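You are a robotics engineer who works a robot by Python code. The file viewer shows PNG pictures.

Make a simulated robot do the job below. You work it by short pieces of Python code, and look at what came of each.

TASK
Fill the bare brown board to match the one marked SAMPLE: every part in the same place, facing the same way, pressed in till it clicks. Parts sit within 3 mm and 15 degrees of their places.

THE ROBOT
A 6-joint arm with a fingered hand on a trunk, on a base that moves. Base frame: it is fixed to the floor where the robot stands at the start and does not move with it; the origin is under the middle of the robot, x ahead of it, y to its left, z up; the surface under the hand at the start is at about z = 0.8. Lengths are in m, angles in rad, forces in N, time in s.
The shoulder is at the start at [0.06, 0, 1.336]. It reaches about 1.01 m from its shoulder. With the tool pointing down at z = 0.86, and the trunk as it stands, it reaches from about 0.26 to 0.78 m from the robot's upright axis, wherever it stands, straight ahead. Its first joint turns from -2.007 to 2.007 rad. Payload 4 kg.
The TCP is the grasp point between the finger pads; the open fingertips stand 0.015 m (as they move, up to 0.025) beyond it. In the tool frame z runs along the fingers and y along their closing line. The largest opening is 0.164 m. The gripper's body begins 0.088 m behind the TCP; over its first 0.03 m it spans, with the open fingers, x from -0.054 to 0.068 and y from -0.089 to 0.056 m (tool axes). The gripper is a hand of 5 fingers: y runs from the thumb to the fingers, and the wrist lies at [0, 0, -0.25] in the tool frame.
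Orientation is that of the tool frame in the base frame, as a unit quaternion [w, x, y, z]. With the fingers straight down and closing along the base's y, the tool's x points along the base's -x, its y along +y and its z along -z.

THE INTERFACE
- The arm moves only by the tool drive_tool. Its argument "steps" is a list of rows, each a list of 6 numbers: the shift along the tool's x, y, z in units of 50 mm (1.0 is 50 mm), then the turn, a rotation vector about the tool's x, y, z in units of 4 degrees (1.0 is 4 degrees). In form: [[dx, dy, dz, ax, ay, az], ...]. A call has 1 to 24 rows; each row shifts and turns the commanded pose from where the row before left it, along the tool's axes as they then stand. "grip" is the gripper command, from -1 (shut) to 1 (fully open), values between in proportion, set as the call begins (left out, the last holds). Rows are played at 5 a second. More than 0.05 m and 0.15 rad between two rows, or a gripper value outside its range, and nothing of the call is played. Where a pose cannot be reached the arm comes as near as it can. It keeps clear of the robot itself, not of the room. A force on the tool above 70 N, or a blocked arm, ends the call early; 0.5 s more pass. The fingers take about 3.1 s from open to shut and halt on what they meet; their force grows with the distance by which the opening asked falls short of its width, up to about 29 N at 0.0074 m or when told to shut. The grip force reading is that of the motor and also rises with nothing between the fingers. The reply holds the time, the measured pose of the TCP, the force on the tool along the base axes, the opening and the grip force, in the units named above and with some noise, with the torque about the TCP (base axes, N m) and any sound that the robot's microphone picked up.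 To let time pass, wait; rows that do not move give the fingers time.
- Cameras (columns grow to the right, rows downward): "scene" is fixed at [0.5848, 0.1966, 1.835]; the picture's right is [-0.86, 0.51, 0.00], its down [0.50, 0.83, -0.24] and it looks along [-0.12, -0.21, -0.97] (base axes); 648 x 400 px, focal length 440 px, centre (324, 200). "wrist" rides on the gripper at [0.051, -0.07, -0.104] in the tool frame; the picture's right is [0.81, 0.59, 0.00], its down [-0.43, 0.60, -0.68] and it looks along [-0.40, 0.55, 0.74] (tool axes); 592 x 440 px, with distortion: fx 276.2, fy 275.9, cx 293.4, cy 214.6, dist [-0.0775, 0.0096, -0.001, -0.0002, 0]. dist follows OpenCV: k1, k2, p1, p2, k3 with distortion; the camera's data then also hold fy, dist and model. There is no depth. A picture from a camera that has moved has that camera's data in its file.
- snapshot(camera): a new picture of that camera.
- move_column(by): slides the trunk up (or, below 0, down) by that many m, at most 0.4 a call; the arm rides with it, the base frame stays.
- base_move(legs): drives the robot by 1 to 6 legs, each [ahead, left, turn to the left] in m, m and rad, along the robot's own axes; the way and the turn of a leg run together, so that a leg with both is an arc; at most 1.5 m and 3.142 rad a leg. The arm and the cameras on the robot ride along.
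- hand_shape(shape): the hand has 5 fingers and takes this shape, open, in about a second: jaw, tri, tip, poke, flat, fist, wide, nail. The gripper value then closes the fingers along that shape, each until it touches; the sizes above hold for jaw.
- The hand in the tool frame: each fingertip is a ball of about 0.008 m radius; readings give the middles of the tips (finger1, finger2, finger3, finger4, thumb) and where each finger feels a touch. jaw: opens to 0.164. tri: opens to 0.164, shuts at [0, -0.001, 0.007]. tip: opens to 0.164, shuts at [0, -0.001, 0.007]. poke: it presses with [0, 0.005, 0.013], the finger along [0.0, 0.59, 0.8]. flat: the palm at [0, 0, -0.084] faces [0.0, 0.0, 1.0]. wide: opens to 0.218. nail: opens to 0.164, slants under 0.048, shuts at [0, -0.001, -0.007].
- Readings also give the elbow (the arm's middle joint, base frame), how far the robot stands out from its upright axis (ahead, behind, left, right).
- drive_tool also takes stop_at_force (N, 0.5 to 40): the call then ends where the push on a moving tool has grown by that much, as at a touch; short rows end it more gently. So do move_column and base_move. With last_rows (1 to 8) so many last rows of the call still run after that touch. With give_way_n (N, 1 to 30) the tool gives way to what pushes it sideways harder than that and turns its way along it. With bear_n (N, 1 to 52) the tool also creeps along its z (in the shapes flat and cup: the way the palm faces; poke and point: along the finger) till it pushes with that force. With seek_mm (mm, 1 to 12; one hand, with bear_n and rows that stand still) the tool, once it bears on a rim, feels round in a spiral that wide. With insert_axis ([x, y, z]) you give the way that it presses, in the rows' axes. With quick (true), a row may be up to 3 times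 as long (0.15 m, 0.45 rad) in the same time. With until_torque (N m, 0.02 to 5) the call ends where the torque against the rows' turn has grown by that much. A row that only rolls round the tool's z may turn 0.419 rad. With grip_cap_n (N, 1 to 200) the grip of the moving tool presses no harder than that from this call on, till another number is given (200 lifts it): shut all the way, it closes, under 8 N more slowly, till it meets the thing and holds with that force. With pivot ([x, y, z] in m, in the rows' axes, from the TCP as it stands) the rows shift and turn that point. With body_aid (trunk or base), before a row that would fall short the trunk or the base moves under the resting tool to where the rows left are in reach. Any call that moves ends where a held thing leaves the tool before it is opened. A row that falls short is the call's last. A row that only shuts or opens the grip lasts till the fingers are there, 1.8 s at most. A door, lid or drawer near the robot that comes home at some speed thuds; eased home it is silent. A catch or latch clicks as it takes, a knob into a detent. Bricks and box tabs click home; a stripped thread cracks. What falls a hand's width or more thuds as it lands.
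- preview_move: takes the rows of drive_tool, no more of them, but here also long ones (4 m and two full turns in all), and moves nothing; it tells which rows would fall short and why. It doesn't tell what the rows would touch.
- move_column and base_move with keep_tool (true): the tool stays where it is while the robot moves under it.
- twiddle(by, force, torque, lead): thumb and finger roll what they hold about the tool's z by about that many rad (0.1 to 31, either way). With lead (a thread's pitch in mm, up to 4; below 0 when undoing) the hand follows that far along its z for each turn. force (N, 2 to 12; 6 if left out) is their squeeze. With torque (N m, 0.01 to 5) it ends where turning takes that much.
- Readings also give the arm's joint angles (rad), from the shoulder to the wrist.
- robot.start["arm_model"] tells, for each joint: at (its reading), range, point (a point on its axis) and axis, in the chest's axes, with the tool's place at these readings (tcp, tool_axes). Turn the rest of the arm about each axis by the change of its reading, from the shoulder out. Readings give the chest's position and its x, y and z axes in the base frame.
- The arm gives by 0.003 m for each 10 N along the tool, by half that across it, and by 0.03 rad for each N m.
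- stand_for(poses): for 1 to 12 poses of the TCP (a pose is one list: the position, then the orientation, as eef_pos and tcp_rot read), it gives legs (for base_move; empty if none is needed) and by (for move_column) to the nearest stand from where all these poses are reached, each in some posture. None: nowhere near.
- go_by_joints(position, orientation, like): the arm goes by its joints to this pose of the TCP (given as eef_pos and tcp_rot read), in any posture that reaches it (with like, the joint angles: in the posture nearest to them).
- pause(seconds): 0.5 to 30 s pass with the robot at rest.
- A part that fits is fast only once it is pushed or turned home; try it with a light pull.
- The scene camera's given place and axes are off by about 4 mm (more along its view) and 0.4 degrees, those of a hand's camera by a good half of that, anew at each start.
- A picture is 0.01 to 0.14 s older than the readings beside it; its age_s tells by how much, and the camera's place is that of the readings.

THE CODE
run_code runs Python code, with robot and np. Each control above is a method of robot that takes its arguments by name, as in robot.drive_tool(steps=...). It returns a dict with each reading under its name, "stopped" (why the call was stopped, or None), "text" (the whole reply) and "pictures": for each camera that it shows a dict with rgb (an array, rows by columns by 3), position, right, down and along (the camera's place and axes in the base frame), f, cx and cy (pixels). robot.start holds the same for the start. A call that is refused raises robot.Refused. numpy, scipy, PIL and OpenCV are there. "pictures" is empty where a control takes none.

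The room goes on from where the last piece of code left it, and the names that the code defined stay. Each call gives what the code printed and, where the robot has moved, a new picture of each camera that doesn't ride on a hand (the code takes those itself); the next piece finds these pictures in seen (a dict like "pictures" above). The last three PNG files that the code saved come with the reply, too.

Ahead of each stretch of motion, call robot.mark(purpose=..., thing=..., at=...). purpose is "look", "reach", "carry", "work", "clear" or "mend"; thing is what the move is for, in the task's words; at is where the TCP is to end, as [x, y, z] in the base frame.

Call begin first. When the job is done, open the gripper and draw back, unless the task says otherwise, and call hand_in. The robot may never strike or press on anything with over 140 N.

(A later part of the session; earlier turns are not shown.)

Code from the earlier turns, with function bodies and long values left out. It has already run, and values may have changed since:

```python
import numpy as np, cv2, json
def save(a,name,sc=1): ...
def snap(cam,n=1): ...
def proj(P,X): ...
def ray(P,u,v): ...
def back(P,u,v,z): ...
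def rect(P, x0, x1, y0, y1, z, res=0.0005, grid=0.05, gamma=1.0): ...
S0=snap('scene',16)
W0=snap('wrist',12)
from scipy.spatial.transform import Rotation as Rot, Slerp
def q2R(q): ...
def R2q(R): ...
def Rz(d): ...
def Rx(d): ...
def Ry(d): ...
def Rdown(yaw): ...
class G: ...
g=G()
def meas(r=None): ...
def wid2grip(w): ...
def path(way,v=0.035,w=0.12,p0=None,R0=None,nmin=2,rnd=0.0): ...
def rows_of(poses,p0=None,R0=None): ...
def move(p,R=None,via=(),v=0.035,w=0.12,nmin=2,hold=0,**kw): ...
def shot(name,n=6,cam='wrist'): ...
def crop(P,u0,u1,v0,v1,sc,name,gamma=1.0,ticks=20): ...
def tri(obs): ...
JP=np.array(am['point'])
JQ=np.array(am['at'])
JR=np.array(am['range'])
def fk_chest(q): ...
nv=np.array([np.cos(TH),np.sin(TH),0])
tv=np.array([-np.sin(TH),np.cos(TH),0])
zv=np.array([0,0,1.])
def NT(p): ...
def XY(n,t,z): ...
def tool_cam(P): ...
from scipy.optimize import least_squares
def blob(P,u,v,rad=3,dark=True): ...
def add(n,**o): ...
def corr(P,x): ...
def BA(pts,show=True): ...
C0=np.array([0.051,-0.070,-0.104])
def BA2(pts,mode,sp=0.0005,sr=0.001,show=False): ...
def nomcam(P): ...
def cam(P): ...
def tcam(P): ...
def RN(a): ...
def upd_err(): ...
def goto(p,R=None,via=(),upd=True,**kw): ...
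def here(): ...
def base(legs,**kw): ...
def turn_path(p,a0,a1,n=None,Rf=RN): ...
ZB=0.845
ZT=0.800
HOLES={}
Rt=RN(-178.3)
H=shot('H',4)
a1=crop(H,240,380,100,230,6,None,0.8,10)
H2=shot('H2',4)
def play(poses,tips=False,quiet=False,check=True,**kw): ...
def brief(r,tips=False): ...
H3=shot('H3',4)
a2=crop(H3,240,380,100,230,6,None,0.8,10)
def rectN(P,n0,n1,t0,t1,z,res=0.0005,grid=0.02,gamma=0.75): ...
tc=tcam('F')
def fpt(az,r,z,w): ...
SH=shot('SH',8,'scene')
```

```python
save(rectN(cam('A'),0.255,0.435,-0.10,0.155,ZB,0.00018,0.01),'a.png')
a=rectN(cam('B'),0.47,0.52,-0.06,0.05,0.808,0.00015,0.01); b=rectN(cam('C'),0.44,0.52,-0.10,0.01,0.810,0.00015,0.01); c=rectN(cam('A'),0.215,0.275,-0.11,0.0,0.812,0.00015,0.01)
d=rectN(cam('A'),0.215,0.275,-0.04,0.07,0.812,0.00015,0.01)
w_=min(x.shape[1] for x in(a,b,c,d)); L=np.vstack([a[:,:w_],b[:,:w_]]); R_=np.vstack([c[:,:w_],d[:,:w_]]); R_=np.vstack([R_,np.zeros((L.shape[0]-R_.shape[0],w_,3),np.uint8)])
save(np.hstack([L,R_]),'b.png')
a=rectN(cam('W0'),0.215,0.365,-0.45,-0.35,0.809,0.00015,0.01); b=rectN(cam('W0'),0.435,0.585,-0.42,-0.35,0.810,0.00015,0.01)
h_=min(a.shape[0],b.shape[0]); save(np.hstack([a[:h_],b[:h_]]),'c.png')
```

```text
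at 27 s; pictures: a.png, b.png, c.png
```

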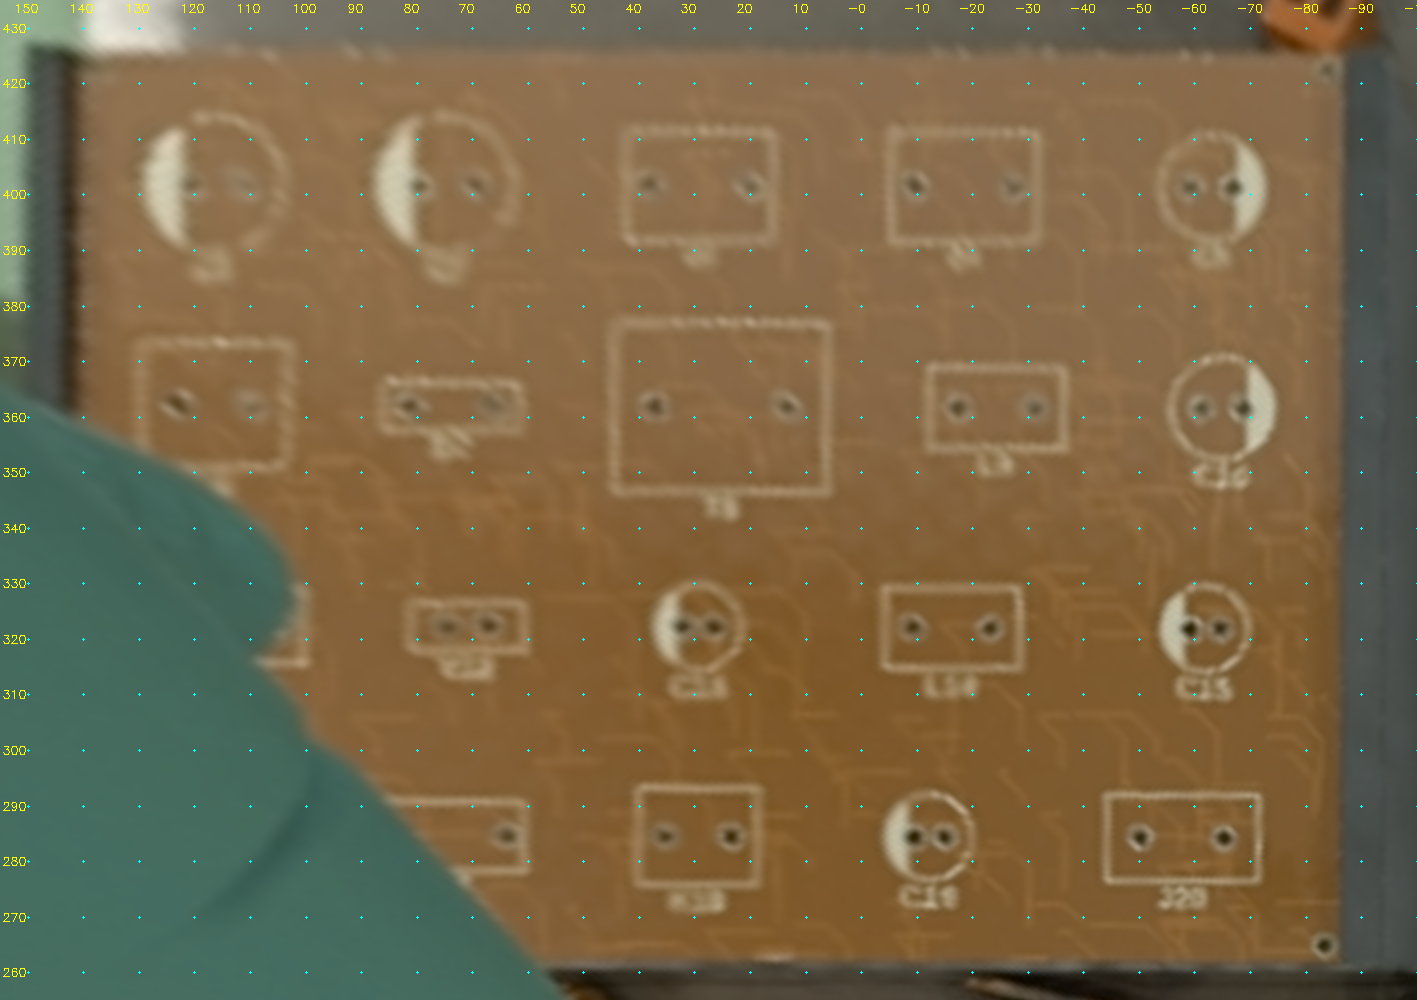

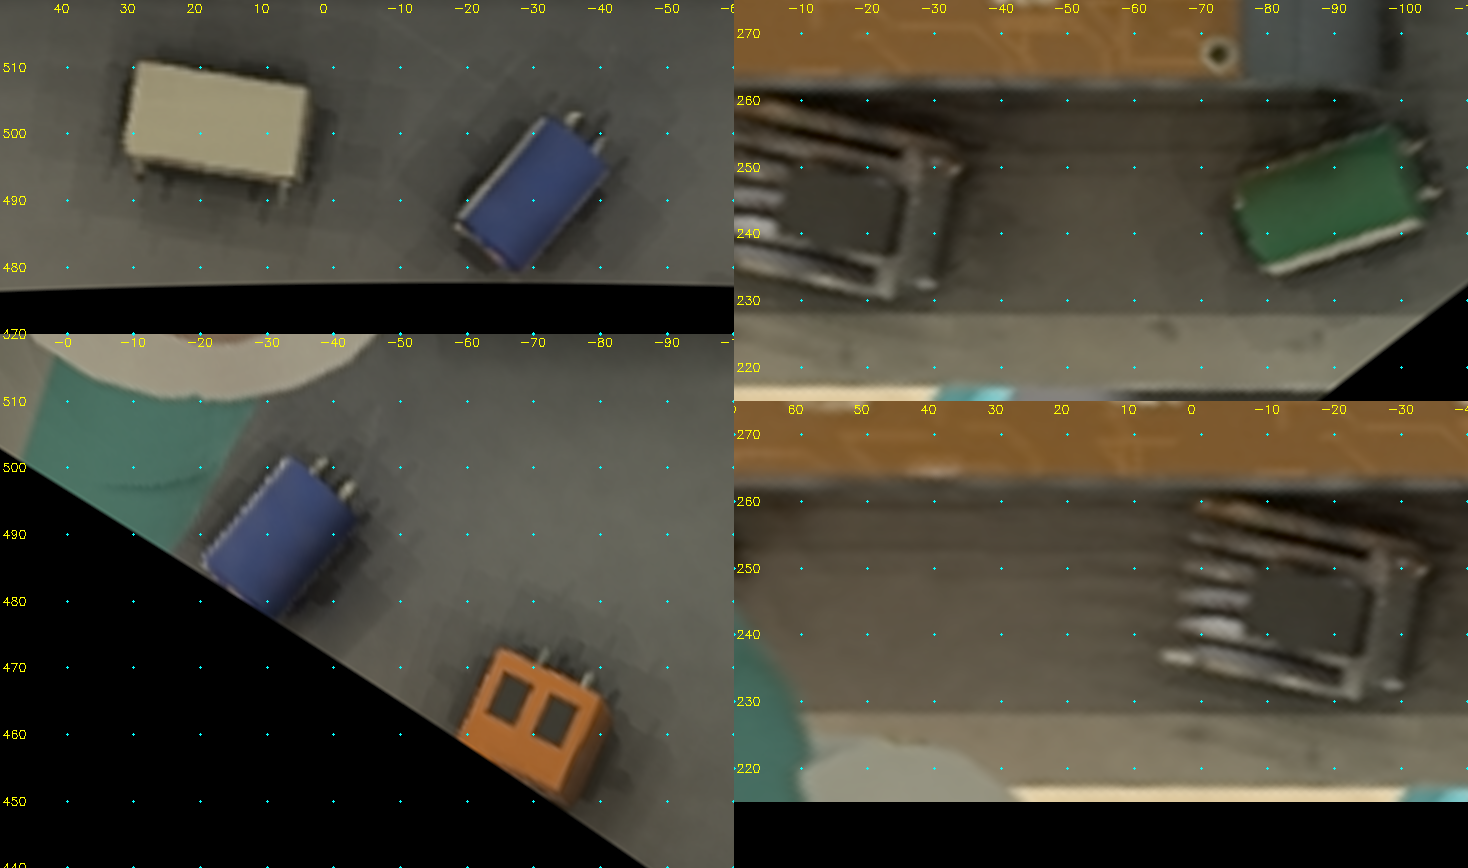

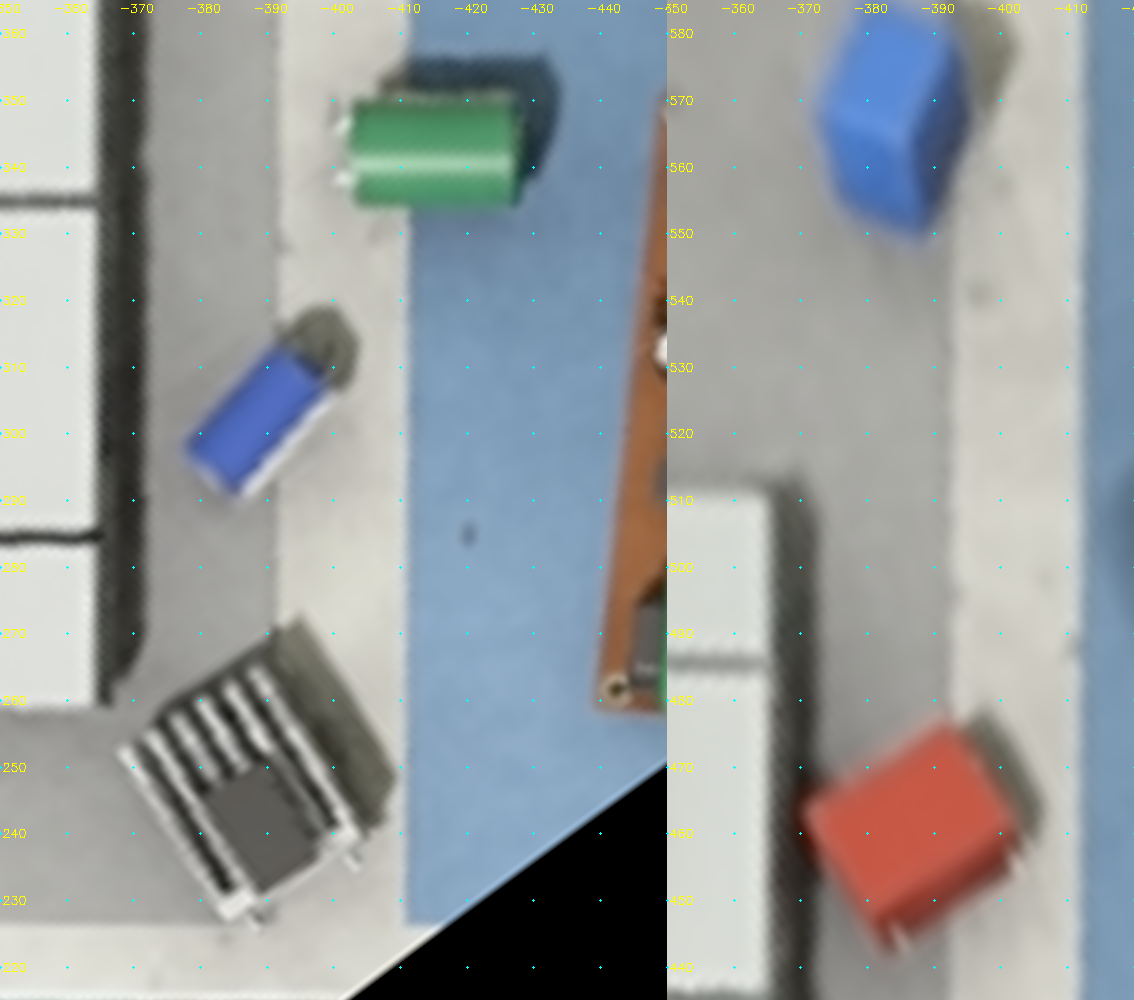

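```python
AZ=dict(f1=-18,f2=54,f3=126,f4=198,th=270)
def finger(az,r,z=0.007):
    K=np.array([0.042,-0.092]); T=np.array([r,z]); d=np.linalg.norm(T-K); L1,L2=0.056,0.054
    al=np.arctan2(T[0]-K[0],T[1]-K[1]); be=np.arccos(np.clip((L1*L1+d*d-L2*L2)/(2*L1*d),-1,1)); be=max(be,0.12)
    M=K+L1*np.array([np.sin(al+be),np.cos(al+be)])
    out=[(T+(M-T)*s,rad) for s,rad in((0,.008),(.12,.009),(.25,.0095),(.4,.0095),(.55,.0095),(.7,.01),(.85,.0105),(1,.011))]+[(M+(K-M)*s,.0105) for s in(.2,.4,.6,.8,1)]
    a=np.radians(az); return np.array([[p[0]*np.cos(a),p[0]*np.sin(a),p[1],rad] for p,rad in out])
BODY=np.array([[rr*np.cos(a),rr*np.sin(a),z,rad] for z,rr,rad in((-.102,.042,.014),(-.122,.042,.014),(-.145,.03,.015),(-.18,.025,.015),(-.215,.03,.015),(-.25,.036,.02)) for a in np.radians(np.arange(18,378,36))]+[[.056,-.077,-.114,.019],[.04,-.055,-.14,.012]])
def hand(r,shape='tip',rth=None):
    if shape=='jaw': F=[finger(AZ[k],r) for k in AZ]
    else:
        rs=np.interp(r,[0.008,0.016,0.024],[0.094,0.098,0.119]); zs=np.interp(rs,[0.094,0.105,0.119],[0.005,-0.001,-0.0108])
        F=[finger(-18,rs,zs),finger(54,r),finger(126,r),finger(198,rs,zs),finger(270,rth or r)]
    nm=sum([[k]*13 for k in AZ],[])+['body']*len(BODY)
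    return np.vstack(F+[BODY]),nm
RNT=np.array([nv,tv,zv]).T   # columns n,t,z
def boxr(n0,n1,t0,t1,z0,z1): return (XY((n0+n1)/2,(t0+t1)/2,(z0+z1)/2),RNT,np.array([n1-n0,t1-t0,z1-z0])/2)
OB=dict(table=boxr(.215,.9,-1.2,1.,.74,.80),plate=boxr(.259,.511,-.365,-.136,.79,.812),holder=boxr(.262,.429,-.097,.151,.79,.845),
  pcb1=boxr(.258,.358,-.54,-.442,.79,.806),pcb1p=boxr(.26,.356,-.53,-.452,.79,.822),pcb1c=boxr(.30,.33,-.49,-.465,.79,.84),pcb2=boxr(.48,.585,-.58,-.43,.79,.835),card=boxr(.63,.83,-.8,-.418,.79,1.05),wall=boxr(.83,.9,-1.2,1,.79,1.6),bin=boxr(.22,.37,.205,.40,.79,.86))
sa=np.radians(26); Rs=RNT@Ry(-26); O=XY(.535,-.009,.8185)
def sbox(u,t,hu,ht,h0,h1): return (O+Rs@np.array([u,t+.009,(h0+h1)/2]),Rs,np.array([hu,ht,(h1-h0)/2]))
OB['sample']=sbox(.1025,-.009,.1025,.115,-.004,0); OB['stand']=boxr(.535,.70,-.115,.097,.79,.818); OB['stand2']=boxr(.62,.70,-.115,.097,.79,.86)
DIM=dict(J20=(24,12,17),C19=(12,12,21),K18=(19,15,17),F17=(26,10,14),J16=(16,12,17),C15=(12,12,21),L14=(22,12,24),C13=(12,12,21),V12=(18,6,20),C11=(26,11,17),C10=(16,16,25),L9=(22,12,24),T8=(36,27,32),D7=(22,5.5,18),L6=(25,19,23),C5=(16,16,25),Q4=(24,16.5,30),Q3=(24,16.5,30),C2=(22,22,35),C1=(22,22,35))
HOLES.update(F17=(.2847,.0742,.0205),J16=(.2847,.1170,.008),C11=(.3224,.1146,.020),C1=(.4018,.1160,.0100))
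for k,(w,th,h) in DIM.items(): OB['s'+k]=sbox(HOLES[k][0]-.262,HOLES[k][1]-.0365,th/2e3,w/2e3,0,h/1e3)
def put(k): w,th,h=DIM[k]; n,t,_=HOLES[k]; OB['b'+k]=boxr(n-th/2e3,n+th/2e3,t-w/2e3,t+w/2e3,ZB,ZB+h/1e3)
put('J20')
# loose: type, n, t, azimuth of the pins (deg from +n toward +t)
LOOSE=dict(red=('C11',.4605,-.3865,-146),hsR=('Q4',.247,-.386,-146),blR=('C19',.302,-.388,-48),grR=('C10',.342,-.415,90),disc=('V12',.569,-.283,55),bk1=('C2',.565,-.183,-138),bk2=('C1',.664,-.216,-72),blF=('C15',.647,-.341,90),rect=('D7',.742,-.137,100),
  orange=('J16',.461,-.072,-24),blC=('C13',.491,-.030,-40),cream=('F17',.502,.016,173),torB=('L9',.441,-.034,-85),grF=('C5',.245,-.089,-70),hsF=('Q3',.245,-.016,-103),torF=('L14',.240,.095,90),relay=('K18',.567,-.385,0))
def dirv(az): a=np.radians(az); return np.cos(a)*nv+np.sin(a)*tv
def lbox(k):
    ty,n,t,az=LOOSE[k]; w,th,h=DIM[ty]; a=dirv(az); return (XY(n,t,ZT+th/2e3),np.array([a,np.cross(zv,a),zv]).T,np.array([h,w,th])/2e3)
for k in LOOSE: OB['l'+k]=lbox(k)
OB['ltrS']=boxr(.642,.664,-.305,-.28,.8,.827); OB['ltrB']=(XY(.772,-.24,.817),RNT@Rz(30),np.array([.014,.019,.018]))
def clear(p,R,r,shape='tip',skip=(),rth=None,top=1):
    Hs,nm=hand(r,shape,rth); W=p+Hs[:,:3]@R.T; out=[]
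    for k,(c,Rb,h) in OB.items():
        if k in skip: continue
        q=np.abs((W-c)@Rb)-h; d=np.linalg.norm(np.maximum(q,0),axis=1)+np.minimum(q.max(1),0)-Hs[:,3]
        if k in('table','plate','holder'):   # the pinching tips may come right down to the surface
            d=d.copy(); d[[13,14,26,27,52,53]]+=np.where((q[[13,14,26,27,52,53],:2]<0).all(1),0.003,0)
        i=d.argmin(); out.append((round(d[i]*1e3,1),k,nm[i]))
    out.sort(); return out[0] if top==1 else out[:top]
def Rtilt(yaz,tilt,roll=0): return RN(yaz)@Rx(-tilt)@Ry(roll)   # tilt>0: fingers 2/3 low, hand leans toward yaz
print(Rtilt(0,30)[:,2]@RNT)
PR=0.0066
def r_sc(w): return (w/2+PR)/0.588
def sc_pose(P,yaz,tilt,w,roll=0):
    R=Rtilt(yaz,tilt,roll); return P-R@np.array([0,0.809*r_sc(w),0.007]),R
```

```text
[ 0.5    0.    -0.866]
at 27 s; pictures: none, as the robot has not moved
```

```python
def Rtilt(yaz,tilt,roll=0): return RN(yaz)@Rx(tilt)@Ry(roll)
def search(k,skip=(),op=0.003):
    ty,n,t,az=LOOSE[k]; w,th,h=np.array(DIM[ty])/1e3; a=dirv(az); res={}
    for nm,yaz,wd,off in(('fwd',az,w,-(h/2-.004)),('rev',az+180,w,-(h/2-.004)),('len+',az+90,h+.002,0),('len-',az-90,h+.002,0)):
        if ty in('V12','L9','L14') and off: off=-(h/2-w/2)
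        P=XY(n,t,ZT+max(th/2,.0088))+a*off
        for shape in('tip','jaw'):
            L=[]
            for tilt in range(-40,61,5):
                p,R=sc_pose(P,yaz,tilt,wd)
                c=min(clear(p,R,r_sc(wd),shape,skip=('l'+k,)+skip),clear(p,R,r_sc(wd+2*op),shape,skip=('l'+k,)+skip))
                L.append((tilt,c))
            ok=[(tl,c[0]) for tl,c in L if c[0]>=0.5]
            if ok: print('  ',k,nm,shape,'tilt',ok[0][0],'..',ok[-1][0],'n',len(ok),'best',max(x[1] for x in ok))
            elif shape=='tip': print('  ',k,nm,'none',max(L,key=lambda x:x[1][0]))
for k in LOOSE:
    print(k); search(k)
```

```text
red
   red fwd none (20, (np.float64(-5.7), 'plate', 'f3'))
   red rev none (25, (np.float64(-6.8), 'plate', 'f2'))
   red len+ tip tilt 15 .. 45 n 7 best 2.7
   red len+ jaw tilt 25 .. 45 n 5 best 1.7
   red len- none (25, (np.float64(-6.4), 'plate', 'f3'))
hsR
   hsR fwd tip tilt 10 .. 45 n 8 best 2.7
   hsR fwd jaw tilt 20 .. 45 n 6 best 2.1
   hsR rev tip tilt 5 .. 10 n 2 best 1.2
   hsR rev jaw tilt 0 .. 10 n 3 best 1.2
   hsR len+ none (0, (np.float64(0.4), 'plate', 'f2'))
   hsR len- none (10, (np.float64(-4.7), 'plate', 'f3'))
blR
   blR fwd tip tilt 15 .. 35 n 5 best 1.7
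   blR rev none (0, (np.float64(-6.6), 'plate', 'f3'))
   blR len+ none (0, (np.float64(-6.2), 'plate', 'f2'))
   blR len- tip tilt 10 .. 15 n 2 best 1.6
grR
   grR fwd tip tilt 30 .. 30 n 1 best 1.3
   grR rev none (5, (np.float64(-0.0), 'plate', 'th'))
   grR len+ none (-5, (np.float64(-3.0), 'pcb1', 'f2'))
   grR len- none (0, (np.float64(-3.4), 'pcb1p', 'f4'))
disc
   disc fwd tip tilt 0 .. 45 n 10 best 3.8
   disc fwd jaw tilt 0 .. 45 n 10 best 3.4
   disc rev tip tilt 0 .. 40 n 9 best 3.8
   disc rev jaw tilt 0 .. 40 n 9 best 3.4
   disc len+ tip tilt 5 .. 40 n 8 best 3.1
   disc len+ jaw tilt 0 .. 40 n 9 best 3.4
   disc len- tip tilt 5 .. 35 n 7 best 3.1
   disc len- jaw tilt 5 .. 35 n 7 best 3.0
bk1
   bk1 fwd tip tilt 25 .. 45 n 5 best 3.9
   bk1 fwd jaw tilt 45 .. 45 n 1 best 0.6
   bk1 rev tip tilt -5 .. 5 n 3 best 5.6
   bk1 rev jaw tilt 0 .. 5 n 2 best 3.0
   bk1 len+ tip tilt 60 .. 60 n 1 best 0.5
   bk1 len+ jaw tilt 50 .. 60 n 3 best 1.9
   bk1 len- tip tilt 0 .. 20 n 5 best 6.0
   bk1 len- jaw tilt 0 .. 20 n 5 best 5.6
bk2
   bk2 fwd tip tilt 15 .. 45 n 7 best 4.6
   bk2 fwd jaw tilt 15 .. 45 n 7 best 4.6
   bk2 rev tip tilt 15 .. 30 n 4 best 4.6
   bk2 rev jaw tilt 0 .. 30 n 7 best 5.6
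   bk2 len+ tip tilt 10 .. 35 n 6 best 4.6
   bk2 len+ jaw tilt 0 .. 35 n 5 best 3.9
   bk2 len- none (60, (np.float64(-6.2), 'sC5', 'f4'))
   bk2 len- jaw tilt 0 .. 60 n 13 best 5.6
blF
   blF fwd tip tilt 20 .. 40 n 5 best 2.4
   blF fwd jaw tilt 20 .. 40 n 5 best 2.4
   blF rev none (10, (np.float64(-12.3), 'ltrS', 'th'))
   blF len+ none (-30, (np.float64(-30.7), 'card', 'f1'))
   blF len+ jaw tilt 0 .. 45 n 10 best 2.0
   blF len- none (15, (np.float64(-1.0), 'ltrS', 'f2'))
rect
   rect fwd none (-35, (np.float64(-30.2), 'table', 'th'))
   rect rev none (0, (np.float64(-21.7), 'wall', 'f1'))
   rect rev jaw tilt 45 .. 45 n 1 best 0.8
   rect len+ none (15, (np.float64(-12.3), 'stand2', 'f3'))
   rect len- none (15, (np.float64(-26.6), 'stand2', 'f1'))
orange
   orange fwd none (55, (np.float64(-5.2), 'sJ20', 'f2'))
   orange rev none (0, (np.float64(-12.8), 'holder', 'f2'))
   orange len+ none (25, (np.float64(-4.2), 'ltorB', 'f2'))
   orange len- none (45, (np.float64(-15.3), 'holder', 'f3'))
blC
   blC fwd none (30, (np.float64(-6.9), 'holder', 'f4'))
   blC rev none (-5, (np.float64(-8.7), 'stand', 'f4'))
   blC len+ none (20, (np.float64(-6.4), 'holder', 'f1'))
   blC len- none (30, (np.float64(-6.6), 'holder', 'f3'))
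cream
   cream fwd tip tilt 45 .. 45 n 1 best 0.5
   cream fwd jaw tilt 45 .. 45 n 1 best 0.5
   cream rev none (10, (np.float64(-5.1), 'holder', 'f4'))
   cream len+ none (45, (np.float64(-5.5), 'sample', 'f1'))
   cream len- none (35, (np.float64(-7.1), 'sample', 'f4'))
torB
   torB fwd none (5, (np.float64(-23.2), 'holder', 'f3'))
   torB rev none (-25, (np.float64(-23.3), 'holder', 'f2'))
   torB len+ none (35, (np.float64(-6.7), 'lorange', 'f3'))
   torB len- none (-10, (np.float64(-10.9), 'holder', 'f3'))
grF
   grF fwd none (40, (np.float64(-15.2), 'holder', 'f2'))
   grF rev none (40, (np.float64(-6.4), 'holder', 'f3'))
   grF len+ tip tilt -15 .. -5 n 3 best 3.8
   grF len- none (55, (np.float64(-1.7), 'bJ20', 'th'))
hsF
   hsF fwd none (15, (np.float64(-19.4), 'holder', 'f2'))
   hsF rev none (-25, (np.float64(-22.8), 'holder', 'f3'))
   hsF len+ none (-35, (np.float64(-0.1), 'holder', 'f2'))
   hsF len- tip tilt 40 .. 45 n 2 best 1.1
torF
   torF fwd none (10, (np.float64(-17.5), 'holder', 'f3'))
   torF rev none (-20, (np.float64(-16.5), 'table', 'th'))
   torF len+ none (50, (np.float64(-0.2), 'table', 'f2'))
   torF len- tip tilt -40 .. -15 n 6 best 3.8
   torF len- jaw tilt -25 .. -15 n 3 best 2.6
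relay
   relay fwd none (10, (np.float64(-6.4), 'pcb2', 'f4'))
   relay rev none (25, (np.float64(-0.6), 'pcb2', 'f2'))
   relay len+ none (50, (np.float64(-0.8), 'table', 'f2'))
   relay len+ jaw tilt 40 .. 45 n 2 best 1.0
   relay len- tip tilt 0 .. 15 n 4 best 3.8
   relay len- jaw tilt 0 .. 15 n 4 best 3.4
at 27 s; pictures: none, as the robot has not moved
```

```python
SH0=np.array([0.0587,0.0004,0.0004]); LU=np.linalg.norm(JP[3]-JP[1]); LF=np.linalg.norm(JP[5]-JP[3])
aU=np.arctan2(np.hypot(*(JP[3]-JP[1])[:2]),(JP[3]-JP[1])[2])-JQ[1]; aF=np.arctan2(np.hypot(*(JP[5]-JP[3])[:2]),(JP[5]-JP[3])[2])-JQ[1]-JQ[3]
def ik(p,R,b=None,zc=None,flip=False):
    b=np.array(g.last['robot x, y, heading'] if b is None else b); zc=g.last['chest position'][2] if zc is None else zc
    Rb=Rz(np.degrees(b[2])); pw=Rb.T@(p-0.25*R[:,2]-[b[0],b[1],zc])-SH0; Rl=Rb.T@R
    az=np.arctan2(pw[1],pw[0]); h=np.hypot(pw[0],pw[1]); d=np.hypot(h,pw[2])
    if d>LU+LF-1e-4: return None
    al=np.arctan2(h,pw[2]); u=al-np.arccos(np.clip((LU**2+d*d-LF**2)/(2*LU*d),-1,1)); f=al+np.arccos(np.clip((LF**2+d*d-LU**2)/(2*LF*d),-1,1))
    q2=u-aU; q4=f-aF-q2; Rf=Rz(np.degrees(az))@Ry(np.degrees(q2+q4)); M=Rf.T@Rl
    a,bb,c=Rot.from_matrix(M).as_euler('ZYZ')
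    if abs(a)>np.pi/2 and not flip or flip and abs(a)<np.pi/2: a,bb,c=a-np.sign(a)*np.pi,-bb,c-np.pi
    c=(c-np.pi/2+np.pi)%(2*np.pi)-np.pi
    return np.array([-az,q2,0,q4,a,bb,c])
for k in('A','B','C','F'):
    rr=g.pics[k]['r']; print(ik(np.array(rr['eef_pos']),q2R(rr['tcp_rot']),rr['robot x, y, heading'],rr['chest position'][2]),rr['joint angles'])
def marg(q):
    if q is None: return -1
    m=np.minimum(q-JR[:,0],JR[:,1]-q); m[2]=9; m[3]=min(JR[3,1]-q[3],q[3]-0.35); return m.min()
def rpart(k,R,az):   # radius at which a finger meets the part
    pass
def gsearch(k,skip=(),tilts=(0,),show=3):
    ty,n,t,az=LOOSE[k]; w,th,h=np.array(DIM[ty])/1e3; out=[]
    P=XY(n,t,ZT+max(th/2,.0088))
    for shape in('tip','jaw'):
      L=[]
      for rel in(range(0,360,90) if shape=='tip' else range(0,360,18)):
        wd=h+.003 if rel%180==0 else w
        rc=(wd+.0128)/1.81; ro=rc+.005
        if shape=='jaw': ro=max(h/2+.002,w/2)+.012; rc=ro-.006
        for tl in(-10,-5,0,5,10):
          for rl in(-10,-5,0,5,10):
            R=Rtilt(az+rel,tl,rl); p=P-R@[0,0,.007]+zv*ro*.85*np.sin(np.radians(np.hypot(tl,rl)))
            c=min(clear(p,R,ro,shape,skip=('l'+k,)+skip),clear(p,R,rc-(.003 if shape=='tip' else 0),shape,skip=('l'+k,)+skip)); L.append((round(min(c[0],3)-np.hypot(tl,rl)*.1,1),rel,tl,rl,c))
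      L.sort(key=lambda x:-x[0]); print('  ',k,shape,[(x[1],x[2],x[3],float(x[4][0]),x[4][1],x[4][2]) for x in L[:show]])
for k in LOOSE: gsearch(k)
```

```text
[ 0.0239  0.4854  0.      2.5664 -0.0005  0.0918 -1.5942] [0.033, 0.485, 0.0, 2.562, -0.016, 0.096, -1.588]
[-0.3148  0.9187  0.      1.8357  0.0039  0.396  -0.6274] [-0.309, 0.915, 0.0, 1.838, 0.007, 0.398, -0.639]
[-0.0032  0.9351  0.      1.9595  0.0096  0.2502 -0.3151] [0.005, 0.932, 0.0, 1.958, 0.012, 0.253, -0.328]
[-0.0835  0.8361  0.      2.2281  0.0477  0.082   2.8589] [-0.079, 0.833, 0.0, 2.239, 0.061, 0.073, 2.841]
   red tip [(90, 10, -10, 0.5, 'plate', 'th'), (90, 10, -5, -0.2, 'plate', 'th'), (90, 10, 5, -0.2, 'plate', 'th')]
   red jaw [(0, 10, -10, -0.8, 'plate', 'f4'), (18, 10, -10, -1.3, 'plate', 'th'), (252, -10, -10, -1.4, 'plate', 'f2')]
   hsR tip [(90, 0, 5, 4.4, 'table', 'f3'), (270, 0, -5, 3.2, 'plate', 'f3'), (90, -5, 5, 3.1, 'plate', 'f1')]
   hsR jaw [(54, 5, 0, 3.1, 'plate', 'th'), (342, 5, 0, 3.0, 'plate', 'f4'), (126, 5, 0, 2.6, 'plate', 'f1')]
   blR tip [(270, 10, -5, 1.3, 'lhsR', 'f3'), (270, 5, -5, 0.2, 'table', 'f1'), (270, 10, 0, -0.6, 'plate', 'f4')]
   blR jaw [(162, -10, -10, 0.4, 'plate', 'f3'), (90, -10, 10, 0.3, 'plate', 'f2'), (180, -10, -10, 0.2, 'plate', 'f3')]
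   grR tip [(90, 10, -5, 2.0, 'lblR', 'f3'), (90, 5, -5, 0.9, 'table', 'f1'), (90, 10, 0, 0.3, 'lblR', 'f3')]
   grR jaw [(324, 10, -5, 2.3, 'lblR', 'f1'), (36, 5, 5, 1.7, 'lblR', 'f2'), (54, 10, 10, 2.4, 'pcb1p', 'f1')]
   disc tip [(0, 5, 5, 3.1, 'table', 'f4'), (0, 10, 0, 3.0, 'plate', 'f1'), (0, 10, 5, 3.2, 'table', 'f3')]
   disc jaw [(0, 5, 0, 3.1, 'table', 'f1'), (18, 5, 0, 3.1, 'table', 'f1'), (36, 5, 0, 3.1, 'table', 'f1')]
   bk1 tip [(0, 0, 0, 3.2, 'lbk2', 'f1'), (0, 0, 5, 5.1, 'sample', 'th'), (0, 5, 0, 6.1, 'table', 'f2')]
   bk1 jaw [(0, 0, 0, 3.0, 'table', 'f1'), (54, 0, 0, 3.0, 'table', 'f1'), (72, 0, 0, 3.0, 'table', 'f1')]
   bk2 tip [(0, 0, 0, 6.0, 'table', 'f2'), (0, -5, 0, 5.6, 'table', 'th'), (0, 0, -5, 6.6, 'sample', 'body')]
   bk2 jaw [(0, 0, 0, 3.0, 'table', 'f1'), (18, 0, 0, 3.0, 'table', 'f1'), (36, 0, 0, 3.0, 'table', 'f1')]
   blF tip [(270, -5, 0, 0.9, 'card', 'f4'), (270, -10, 0, 1.1, 'table', 'f1'), (0, 0, 5, -0.9, 'ltrS', 'f3')]
   blF jaw [(144, 10, 5, 2.1, 'ltrS', 'th'), (144, 10, 10, 1.8, 'ltrS', 'th'), (216, 10, -5, 1.4, 'ltrS', 'f1')]
   rect tip [(90, 10, -10, -5.9, 'ltrB', 'f1'), (90, 10, -5, -7.8, 'stand2', 'f3'), (90, 5, -5, -8.4, 'stand2', 'f3')]
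   rect jaw [(180, 10, 0, 3.8, 'sample', 'body'), (180, 10, -5, 2.8, 'wall', 'body'), (180, 5, -5, 1.9, 'table', 'f1')]
   orange tip [(0, 10, -10, -8.1, 'holder', 'th'), (0, 10, -5, -8.9, 'holder', 'th'), (0, 10, 0, -9.7, 'holder', 'th')]
   orange jaw [(342, 10, -10, -4.4, 'holder', 'f4'), (270, -10, -10, -5.1, 'holder', 'f3'), (54, 10, 10, -5.5, 'holder', 'th')]
   blC tip [(270, -5, 5, -8.9, 'sample', 'f1'), (180, 0, -5, -9.4, 'sample', 'f4'), (180, 5, 0, -9.7, 'sample', 'f4')]
   blC jaw [(234, 5, -5, 1.2, 'sK18', 'th'), (90, -10, 5, 1.5, 'table', 'f4'), (108, -10, 5, 1.5, 'table', 'f4')]
   cream tip [(0, 10, -5, -1.1, 'sample', 'f4'), (0, 10, -10, -1.9, 'table', 'f1'), (180, -5, -5, -4.1, 'table', 'f1')]
   cream jaw [(306, 10, -10, 0.8, 'sample', 'f4'), (180, -10, 0, 0.3, 'holder', 'th'), (252, 0, -10, 0.3, 'sample', 'f3')]
   torB tip [(0, 5, -10, -15.0, 'holder', 'f3'), (0, 10, -10, -14.8, 'holder', 'f3'), (0, 0, -10, -15.3, 'stand', 'f1')]
   torB jaw [(198, -10, 10, -21.4, 'holder', 'f2'), (216, -10, 10, -21.4, 'holder', 'f2'), (252, -10, 10, -21.4, 'holder', 'f2')]
   grF tip [(0, 10, 10, -6.0, 'holder', 'f1'), (180, 10, -10, -6.0, 'holder', 'f4'), (0, 5, 10, -9.7, 'holder', 'f1')]
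   grF jaw [(234, 10, -10, -8.8, 'holder', 'f4'), (306, 10, 10, -9.9, 'holder', 'f1'), (162, -5, -10, -10.6, 'holder', 'f3')]
   hsF tip [(0, 5, 10, -5.8, 'holder', 'f2'), (0, 10, 10, -5.6, 'holder', 'f2'), (0, 0, 10, -6.3, 'holder', 'f1')]
   hsF jaw [(324, 10, 10, -19.6, 'holder', 'f1'), (36, -10, 10, -19.9, 'holder', 'f2'), (54, -10, 10, -19.9, 'holder', 'f2')]
   torF tip [(0, 10, -10, -10.2, 'holder', 'f3'), (180, 10, 10, -10.2, 'holder', 'f2'), (0, 5, -10, -11.1, 'holder', 'f4')]
   torF jaw [(54, 10, -10, -13.5, 'holder', 'th'), (126, 10, 10, -13.5, 'holder', 'th'), (198, -10, 10, -13.7, 'holder', 'f2')]
   relay tip [(270, 0, -5, -2.7, 'lblF', 'f1'), (270, 5, 0, -3.1, 'plate', 'f4'), (270, -5, -5, -3.7, 'table', 'f1')]
   relay jaw [(54, 5, 0, 2.9, 'table', 'f1'), (126, 5, 0, 2.9, 'table', 'f1'), (54, 10, 0, 4.0, 'table', 'f2')]
at 27 s; pictures: none, as the robot has not moved
```

```python
def bpos(n,t,hd=0.0): p=XY(n,t,0); return np.array([p[0],p[1],hd])
def okp(p,R,b,zc): return max(marg(ik(p,R,b,zc)),marg(ik(p,R,b,zc,True)))
T={}
T['strip-40']=sc_pose(XY(.232,-.22,.809),0,-40,.02)
T['stripV']=(XY(.235,-.22,.86),RN(0))
for k in('C19','F17','C11','C15','D7','C10','C5'): T[k]=sc_pose(XY(HOLES[k][0],HOLES[k][1],.875),0,50,.02)
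for k in('relay','blF','bk2','red','blC','cream'): T[k]=(XY(*LOOSE[k][1:3],.816),RN(0))
T['hi']=(XY(.567,-.385,.88),RN(0))
print(list(T))
for zc in(1.336,1.26):
  for n in(-.15,-.1,-.05,0):
    for t in(-.2,-.1,0):
        b=bpos(n,t); pw=T['strip-40'][0]-.25*T['strip-40'][1][:,2]
        print(zc,n,t,' '.join('%5.2f'%okp(*v,b,zc) for v in T.values()),'wrist r %.2f'%np.hypot(*(pw[:2]-b[:2])))
```

```text
['strip-40', 'stripV', 'C19', 'F17', 'C11', 'C15', 'D7', 'C10', 'C5', 'relay', 'blF', 'bk2', 'red', 'blC', 'cream', 'hi']
1.336 -0.15 -0.2  0.07  0.32  0.01 -0.06 -0.25 -0.06 -0.38 -0.18 -0.37  0.40 -1.00 -1.00  0.91  0.81  0.70  0.57 wrist r 0.20
1.336 -0.15 -0.1  0.23  0.36  0.07  0.02 -0.11 -0.02 -0.22 -0.14 -0.30 -1.00 -1.00 -1.00  0.80  0.87  0.82  0.30 wrist r 0.23
1.336 -0.15 0  0.40  0.47  0.09  0.07 -0.05 -0.02 -0.15 -0.14 -0.29 -1.00 -1.00 -1.00  0.53  0.89  0.86 -1.00 wrist r 0.30
1.336 -0.1 -0.2 -0.08  0.19  0.14  0.07 -0.08  0.08 -0.15 -0.03 -0.15  0.74  0.16  0.03  1.02  0.94  0.87  0.72 wrist r 0.15
1.336 -0.1 -0.1  0.19  0.24  0.19  0.15  0.03  0.11 -0.05  0.01 -0.11  0.52 -1.00 -1.00  0.93  1.00  0.95  0.62 wrist r 0.19
1.336 -0.1 0  0.35  0.36  0.21  0.20  0.09  0.12 -0.00  0.01 -0.10 -1.00 -1.00 -1.00  0.78  1.02  0.99  0.30 wrist r 0.27
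1.336 -0.05 -0.2 -0.22  0.08  0.25  0.18  0.05  0.20 -0.00  0.11  0.00  0.89  0.62  0.58  0.85  0.97  0.99  0.85 wrist r 0.10
1.336 -0.05 -0.1  0.20  0.13  0.31  0.26  0.15  0.24  0.08  0.14  0.04  0.79  0.42  0.53  1.00  0.88  0.95  0.76 wrist r 0.16
1.336 -0.05 0  0.33  0.26  0.33  0.31  0.21  0.24  0.13  0.14  0.04  0.49 -1.00  0.34  0.89  0.85  0.89  0.61 wrist r 0.24
1.336 0 -0.2 -0.53 -0.02  0.35  0.28  0.16  0.31  0.12  0.22  0.13  1.01  0.84  0.83  0.70  0.81  0.91  0.93 wrist r 0.05
1.336 0 -0.1  0.20  0.04  0.42  0.36  0.25  0.35  0.20  0.26  0.17  0.91  0.75  0.81  0.85  0.72  0.79  0.87 wrist r 0.13
1.336 0 0  0.32  0.17  0.45  0.43  0.32  0.36  0.25  0.26  0.17  0.76  0.47  0.70  0.99  0.69  0.73  0.73 wrist r 0.23
1.26 -0.15 -0.2  0.03  0.20 -0.03 -0.09 -0.24 -0.09 -0.33 -0.20 -0.34  0.56 -1.00 -1.00  0.85  0.77  0.70  0.52 wrist r 0.20
1.26 -0.15 -0.1  0.08  0.24  0.02 -0.02 -0.14 -0.06 -0.23 -0.17 -0.30  0.34 -1.00 -1.00  0.76  0.82  0.78  0.41 wrist r 0.23
1.26 -0.15 0  0.21  0.36  0.03  0.02 -0.09 -0.06 -0.18 -0.17 -0.29 -1.00 -1.00 -1.00  0.62  0.84  0.81 -1.00 wrist r 0.30
1.26 -0.1 -0.2 -0.07  0.07  0.08  0.02 -0.10  0.03 -0.17 -0.07 -0.17  0.71  0.44  0.39  0.89  0.88  0.82  0.66 wrist r 0.15
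1.26 -0.1 -0.1  0.03  0.11  0.13  0.09 -0.02  0.06 -0.09 -0.04 -0.14  0.61  0.17  0.32  0.87  0.93  0.89  0.57 wrist r 0.19
1.26 -0.1 0  0.16  0.24  0.15  0.13  0.04  0.06 -0.05 -0.04 -0.14  0.34 -1.00 -0.08  0.74  0.90  0.93  0.41 wrist r 0.27
1.26 -0.05 -0.2 -0.25 -0.06  0.19  0.12  0.01  0.14 -0.04  0.05 -0.04  0.84  0.66  0.64  0.73  0.85  0.93  0.77 wrist r 0.10
1.26 -0.05 -0.1 -0.01 -0.00  0.24  0.19  0.09  0.17  0.03  0.08 -0.01  0.75  0.57  0.62  0.88  0.75  0.83  0.69 wrist r 0.16
1.26 -0.05 0  0.13  0.14  0.26  0.24  0.15  0.17  0.07  0.08 -0.01  0.60  0.28  0.54  0.84  0.73  0.77  0.56 wrist r 0.24
1.26 0 -0.2 -0.53 -0.17  0.28  0.22  0.11  0.24  0.07  0.16  0.07  0.91  0.79  0.78  0.58  0.69  0.79  0.84 wrist r 0.05
1.26 0 -0.1 -0.02 -0.11  0.34  0.29  0.19  0.28  0.14  0.19  0.10  0.86  0.72  0.76  0.73  0.59  0.66  0.79 wrist r 0.13
1.26 0 0  0.13  0.04  0.36  0.35  0.25  0.28  0.18  0.19  0.11  0.73  0.59  0.70  0.93  0.57  0.60  0.67 wrist r 0.23
at 27 s; pictures: none, as the robot has not moved
```

```python
robot.mark(purpose='clear',thing='green terminal',at=list(g.p+[0,0,0.07]))
r=move(g.p,nmin=1,grip=wid2grip(0.022),tips=True)
r=goto(here()+[0,0,0.07],v=0.03,grip=wid2grip(0.036),tips=True)
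robot.mark(purpose='reach',thing='blue relay',at=list(XY(.555,-.37,.875)))
b=np.array(r['robot x, y, heading']); d=bpos(-0.02,-0.01)-b; print(d)
r=base([[float(d[0]),float(d[1]),0]])
def go(p,R,a0=None,a1=None,v=0.06,w=0.25,via=(),**kw):
    way=[(np.array(a),b) for a,b in via]
    if a0 is not None: way+=turn_path(p,a0,a1)[:-1]
    way+=[(np.array(p),R)]
    r=play(path([(a-g.e,b) for a,b in way],v=v,w=w),quick=True,**kw)
    if not r['stopped'] and 'out of reach' not in r['text']: upd_err()
    return r
r=go(XY(.555,-.37,.885),RN(0),-178,0,tips=True)
P=shot('I',8); crop(P,130,470,0,370,4.2,'a.png',0.8,10)
```

```text
t 28.3 ntz [ 0.2831 -0.0558  0.8607] err [ 0.7  0.6 -0.7] deg [ 0.1 -0.1  0.3] F [0.3, 1.1, -0.2] w 0.0208 gf 0.1 stop 
    mean force: [-0.65, 0.09, -0.2]
    tips [[0.1107, -0.0357, -0.0087], [0.0111, 0.0151, 0.0068], [-0.0104, 0.0152, 0.0075], [-0.1101, -0.0356, -0.0088], [0.0006, -0.019, 0.0073]] q [-0.089, 0.929, 0.0, 2.199, 0.162, 0.012, 2.723]
t 29.5 ntz [ 0.2836 -0.0566  0.931 ] err [ 1.4  0.  -0.4] deg [0.  0.  0.3] F [0.7, 0.0, -1.0] w 0.0347 gf 0.0 stop 
    tips [[0.1118, -0.0373, -0.0108], [0.0155, 0.0211, 0.0073], [-0.0151, 0.0217, 0.0065], [-0.112, -0.0367, -0.0115], [-0.0006, -0.0254, 0.0069]] q [-0.091, 0.709, 0.0, 2.302, 0.007, 0.129, 2.88]
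[ 0.107  -0.0151  0.002 ]
t 31.3 ntz [ 0.3818 -0.1052  0.9304] err [0. 0. 0.] deg [-0.1  0.1  0.2] F [-0.3, -0.1, -0.7] w 0.0347 gf 0.1 stop 
   base [-0.013  -0.0121  0.    ]
t 35.2 ntz [ 0.5564 -0.3685  0.885 ] err [0.9 1.8 0. ] deg [-0.   0.2  0.2] F [0.2, -0.3, 0.0] w 0.0347 gf 0.0 stop 
    tips [[0.1118, -0.0373, -0.0108], [0.0155, 0.0211, 0.0073], [-0.0151, 0.0217, 0.0065], [-0.112, -0.0367, -0.0115], [-0.0006, -0.0254, 0.0069]] q [0.272, 1.18, 0.0, 1.307, 0.0, 0.654, -0.588]
at 35 s; pictures: scene, a.png
```

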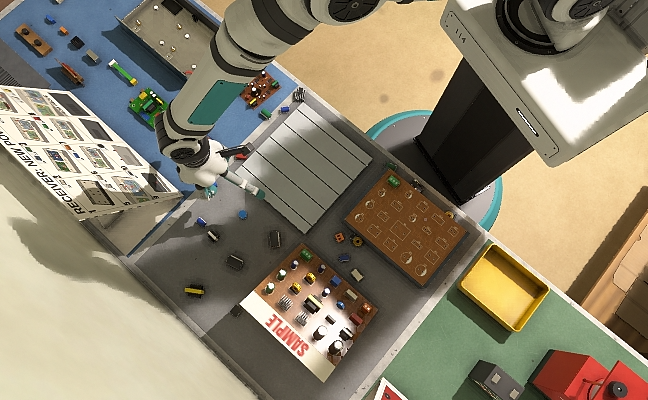

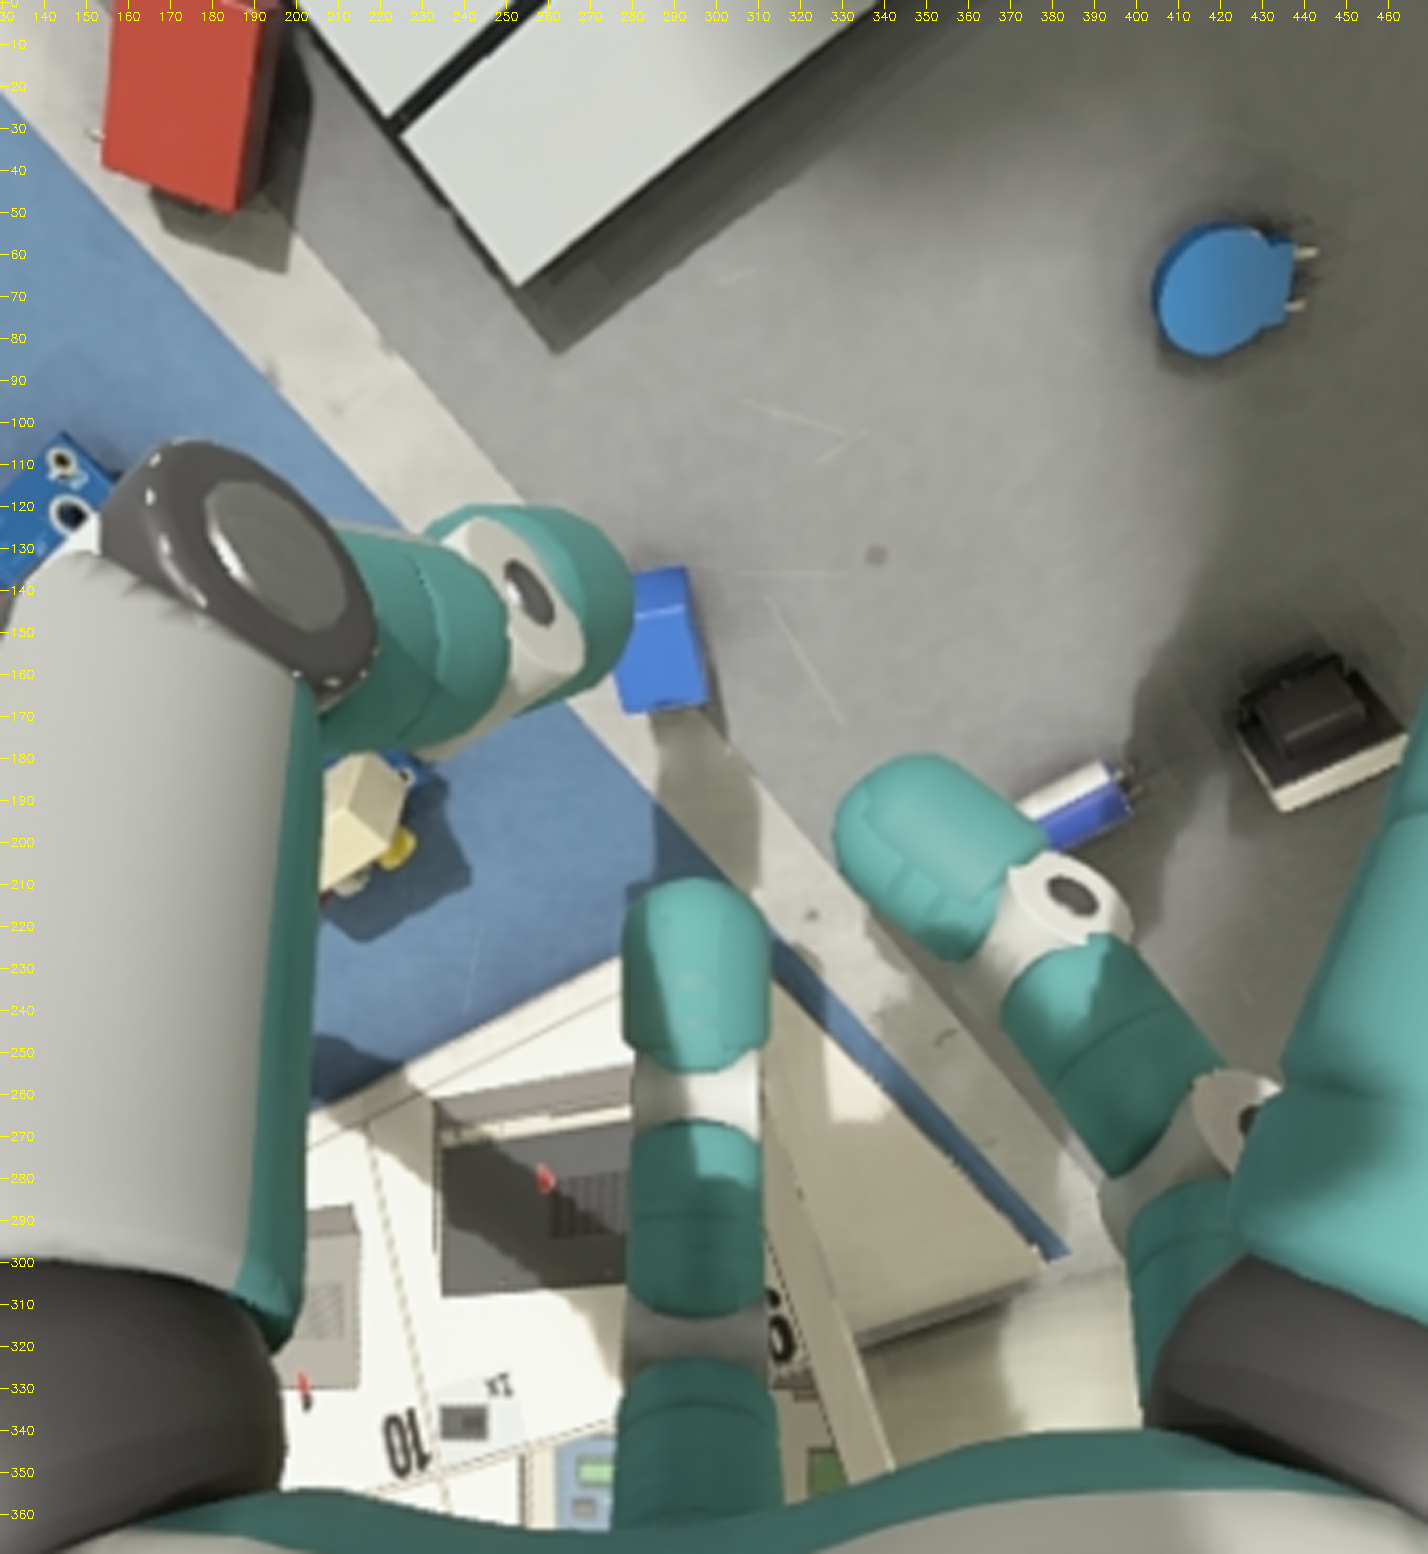

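```python
I=g.pics['I']
a=crop(W0,190,226,195,231,22,None,0.9,2*2); b=crop(I,268,312,128,172,18,None,0.9,4); save(np.hstack([a,b]),'a.png')
a=crop(S0,202,222,175,195,36,None,0.9,2); b=crop(I,420,475,145,200,13,None,0.6,5); b=cv2.resize(b,(720,720)); save(np.hstack([a,b]),'b.png')
```

```text
at 35 s; pictures: a.png, b.png
```

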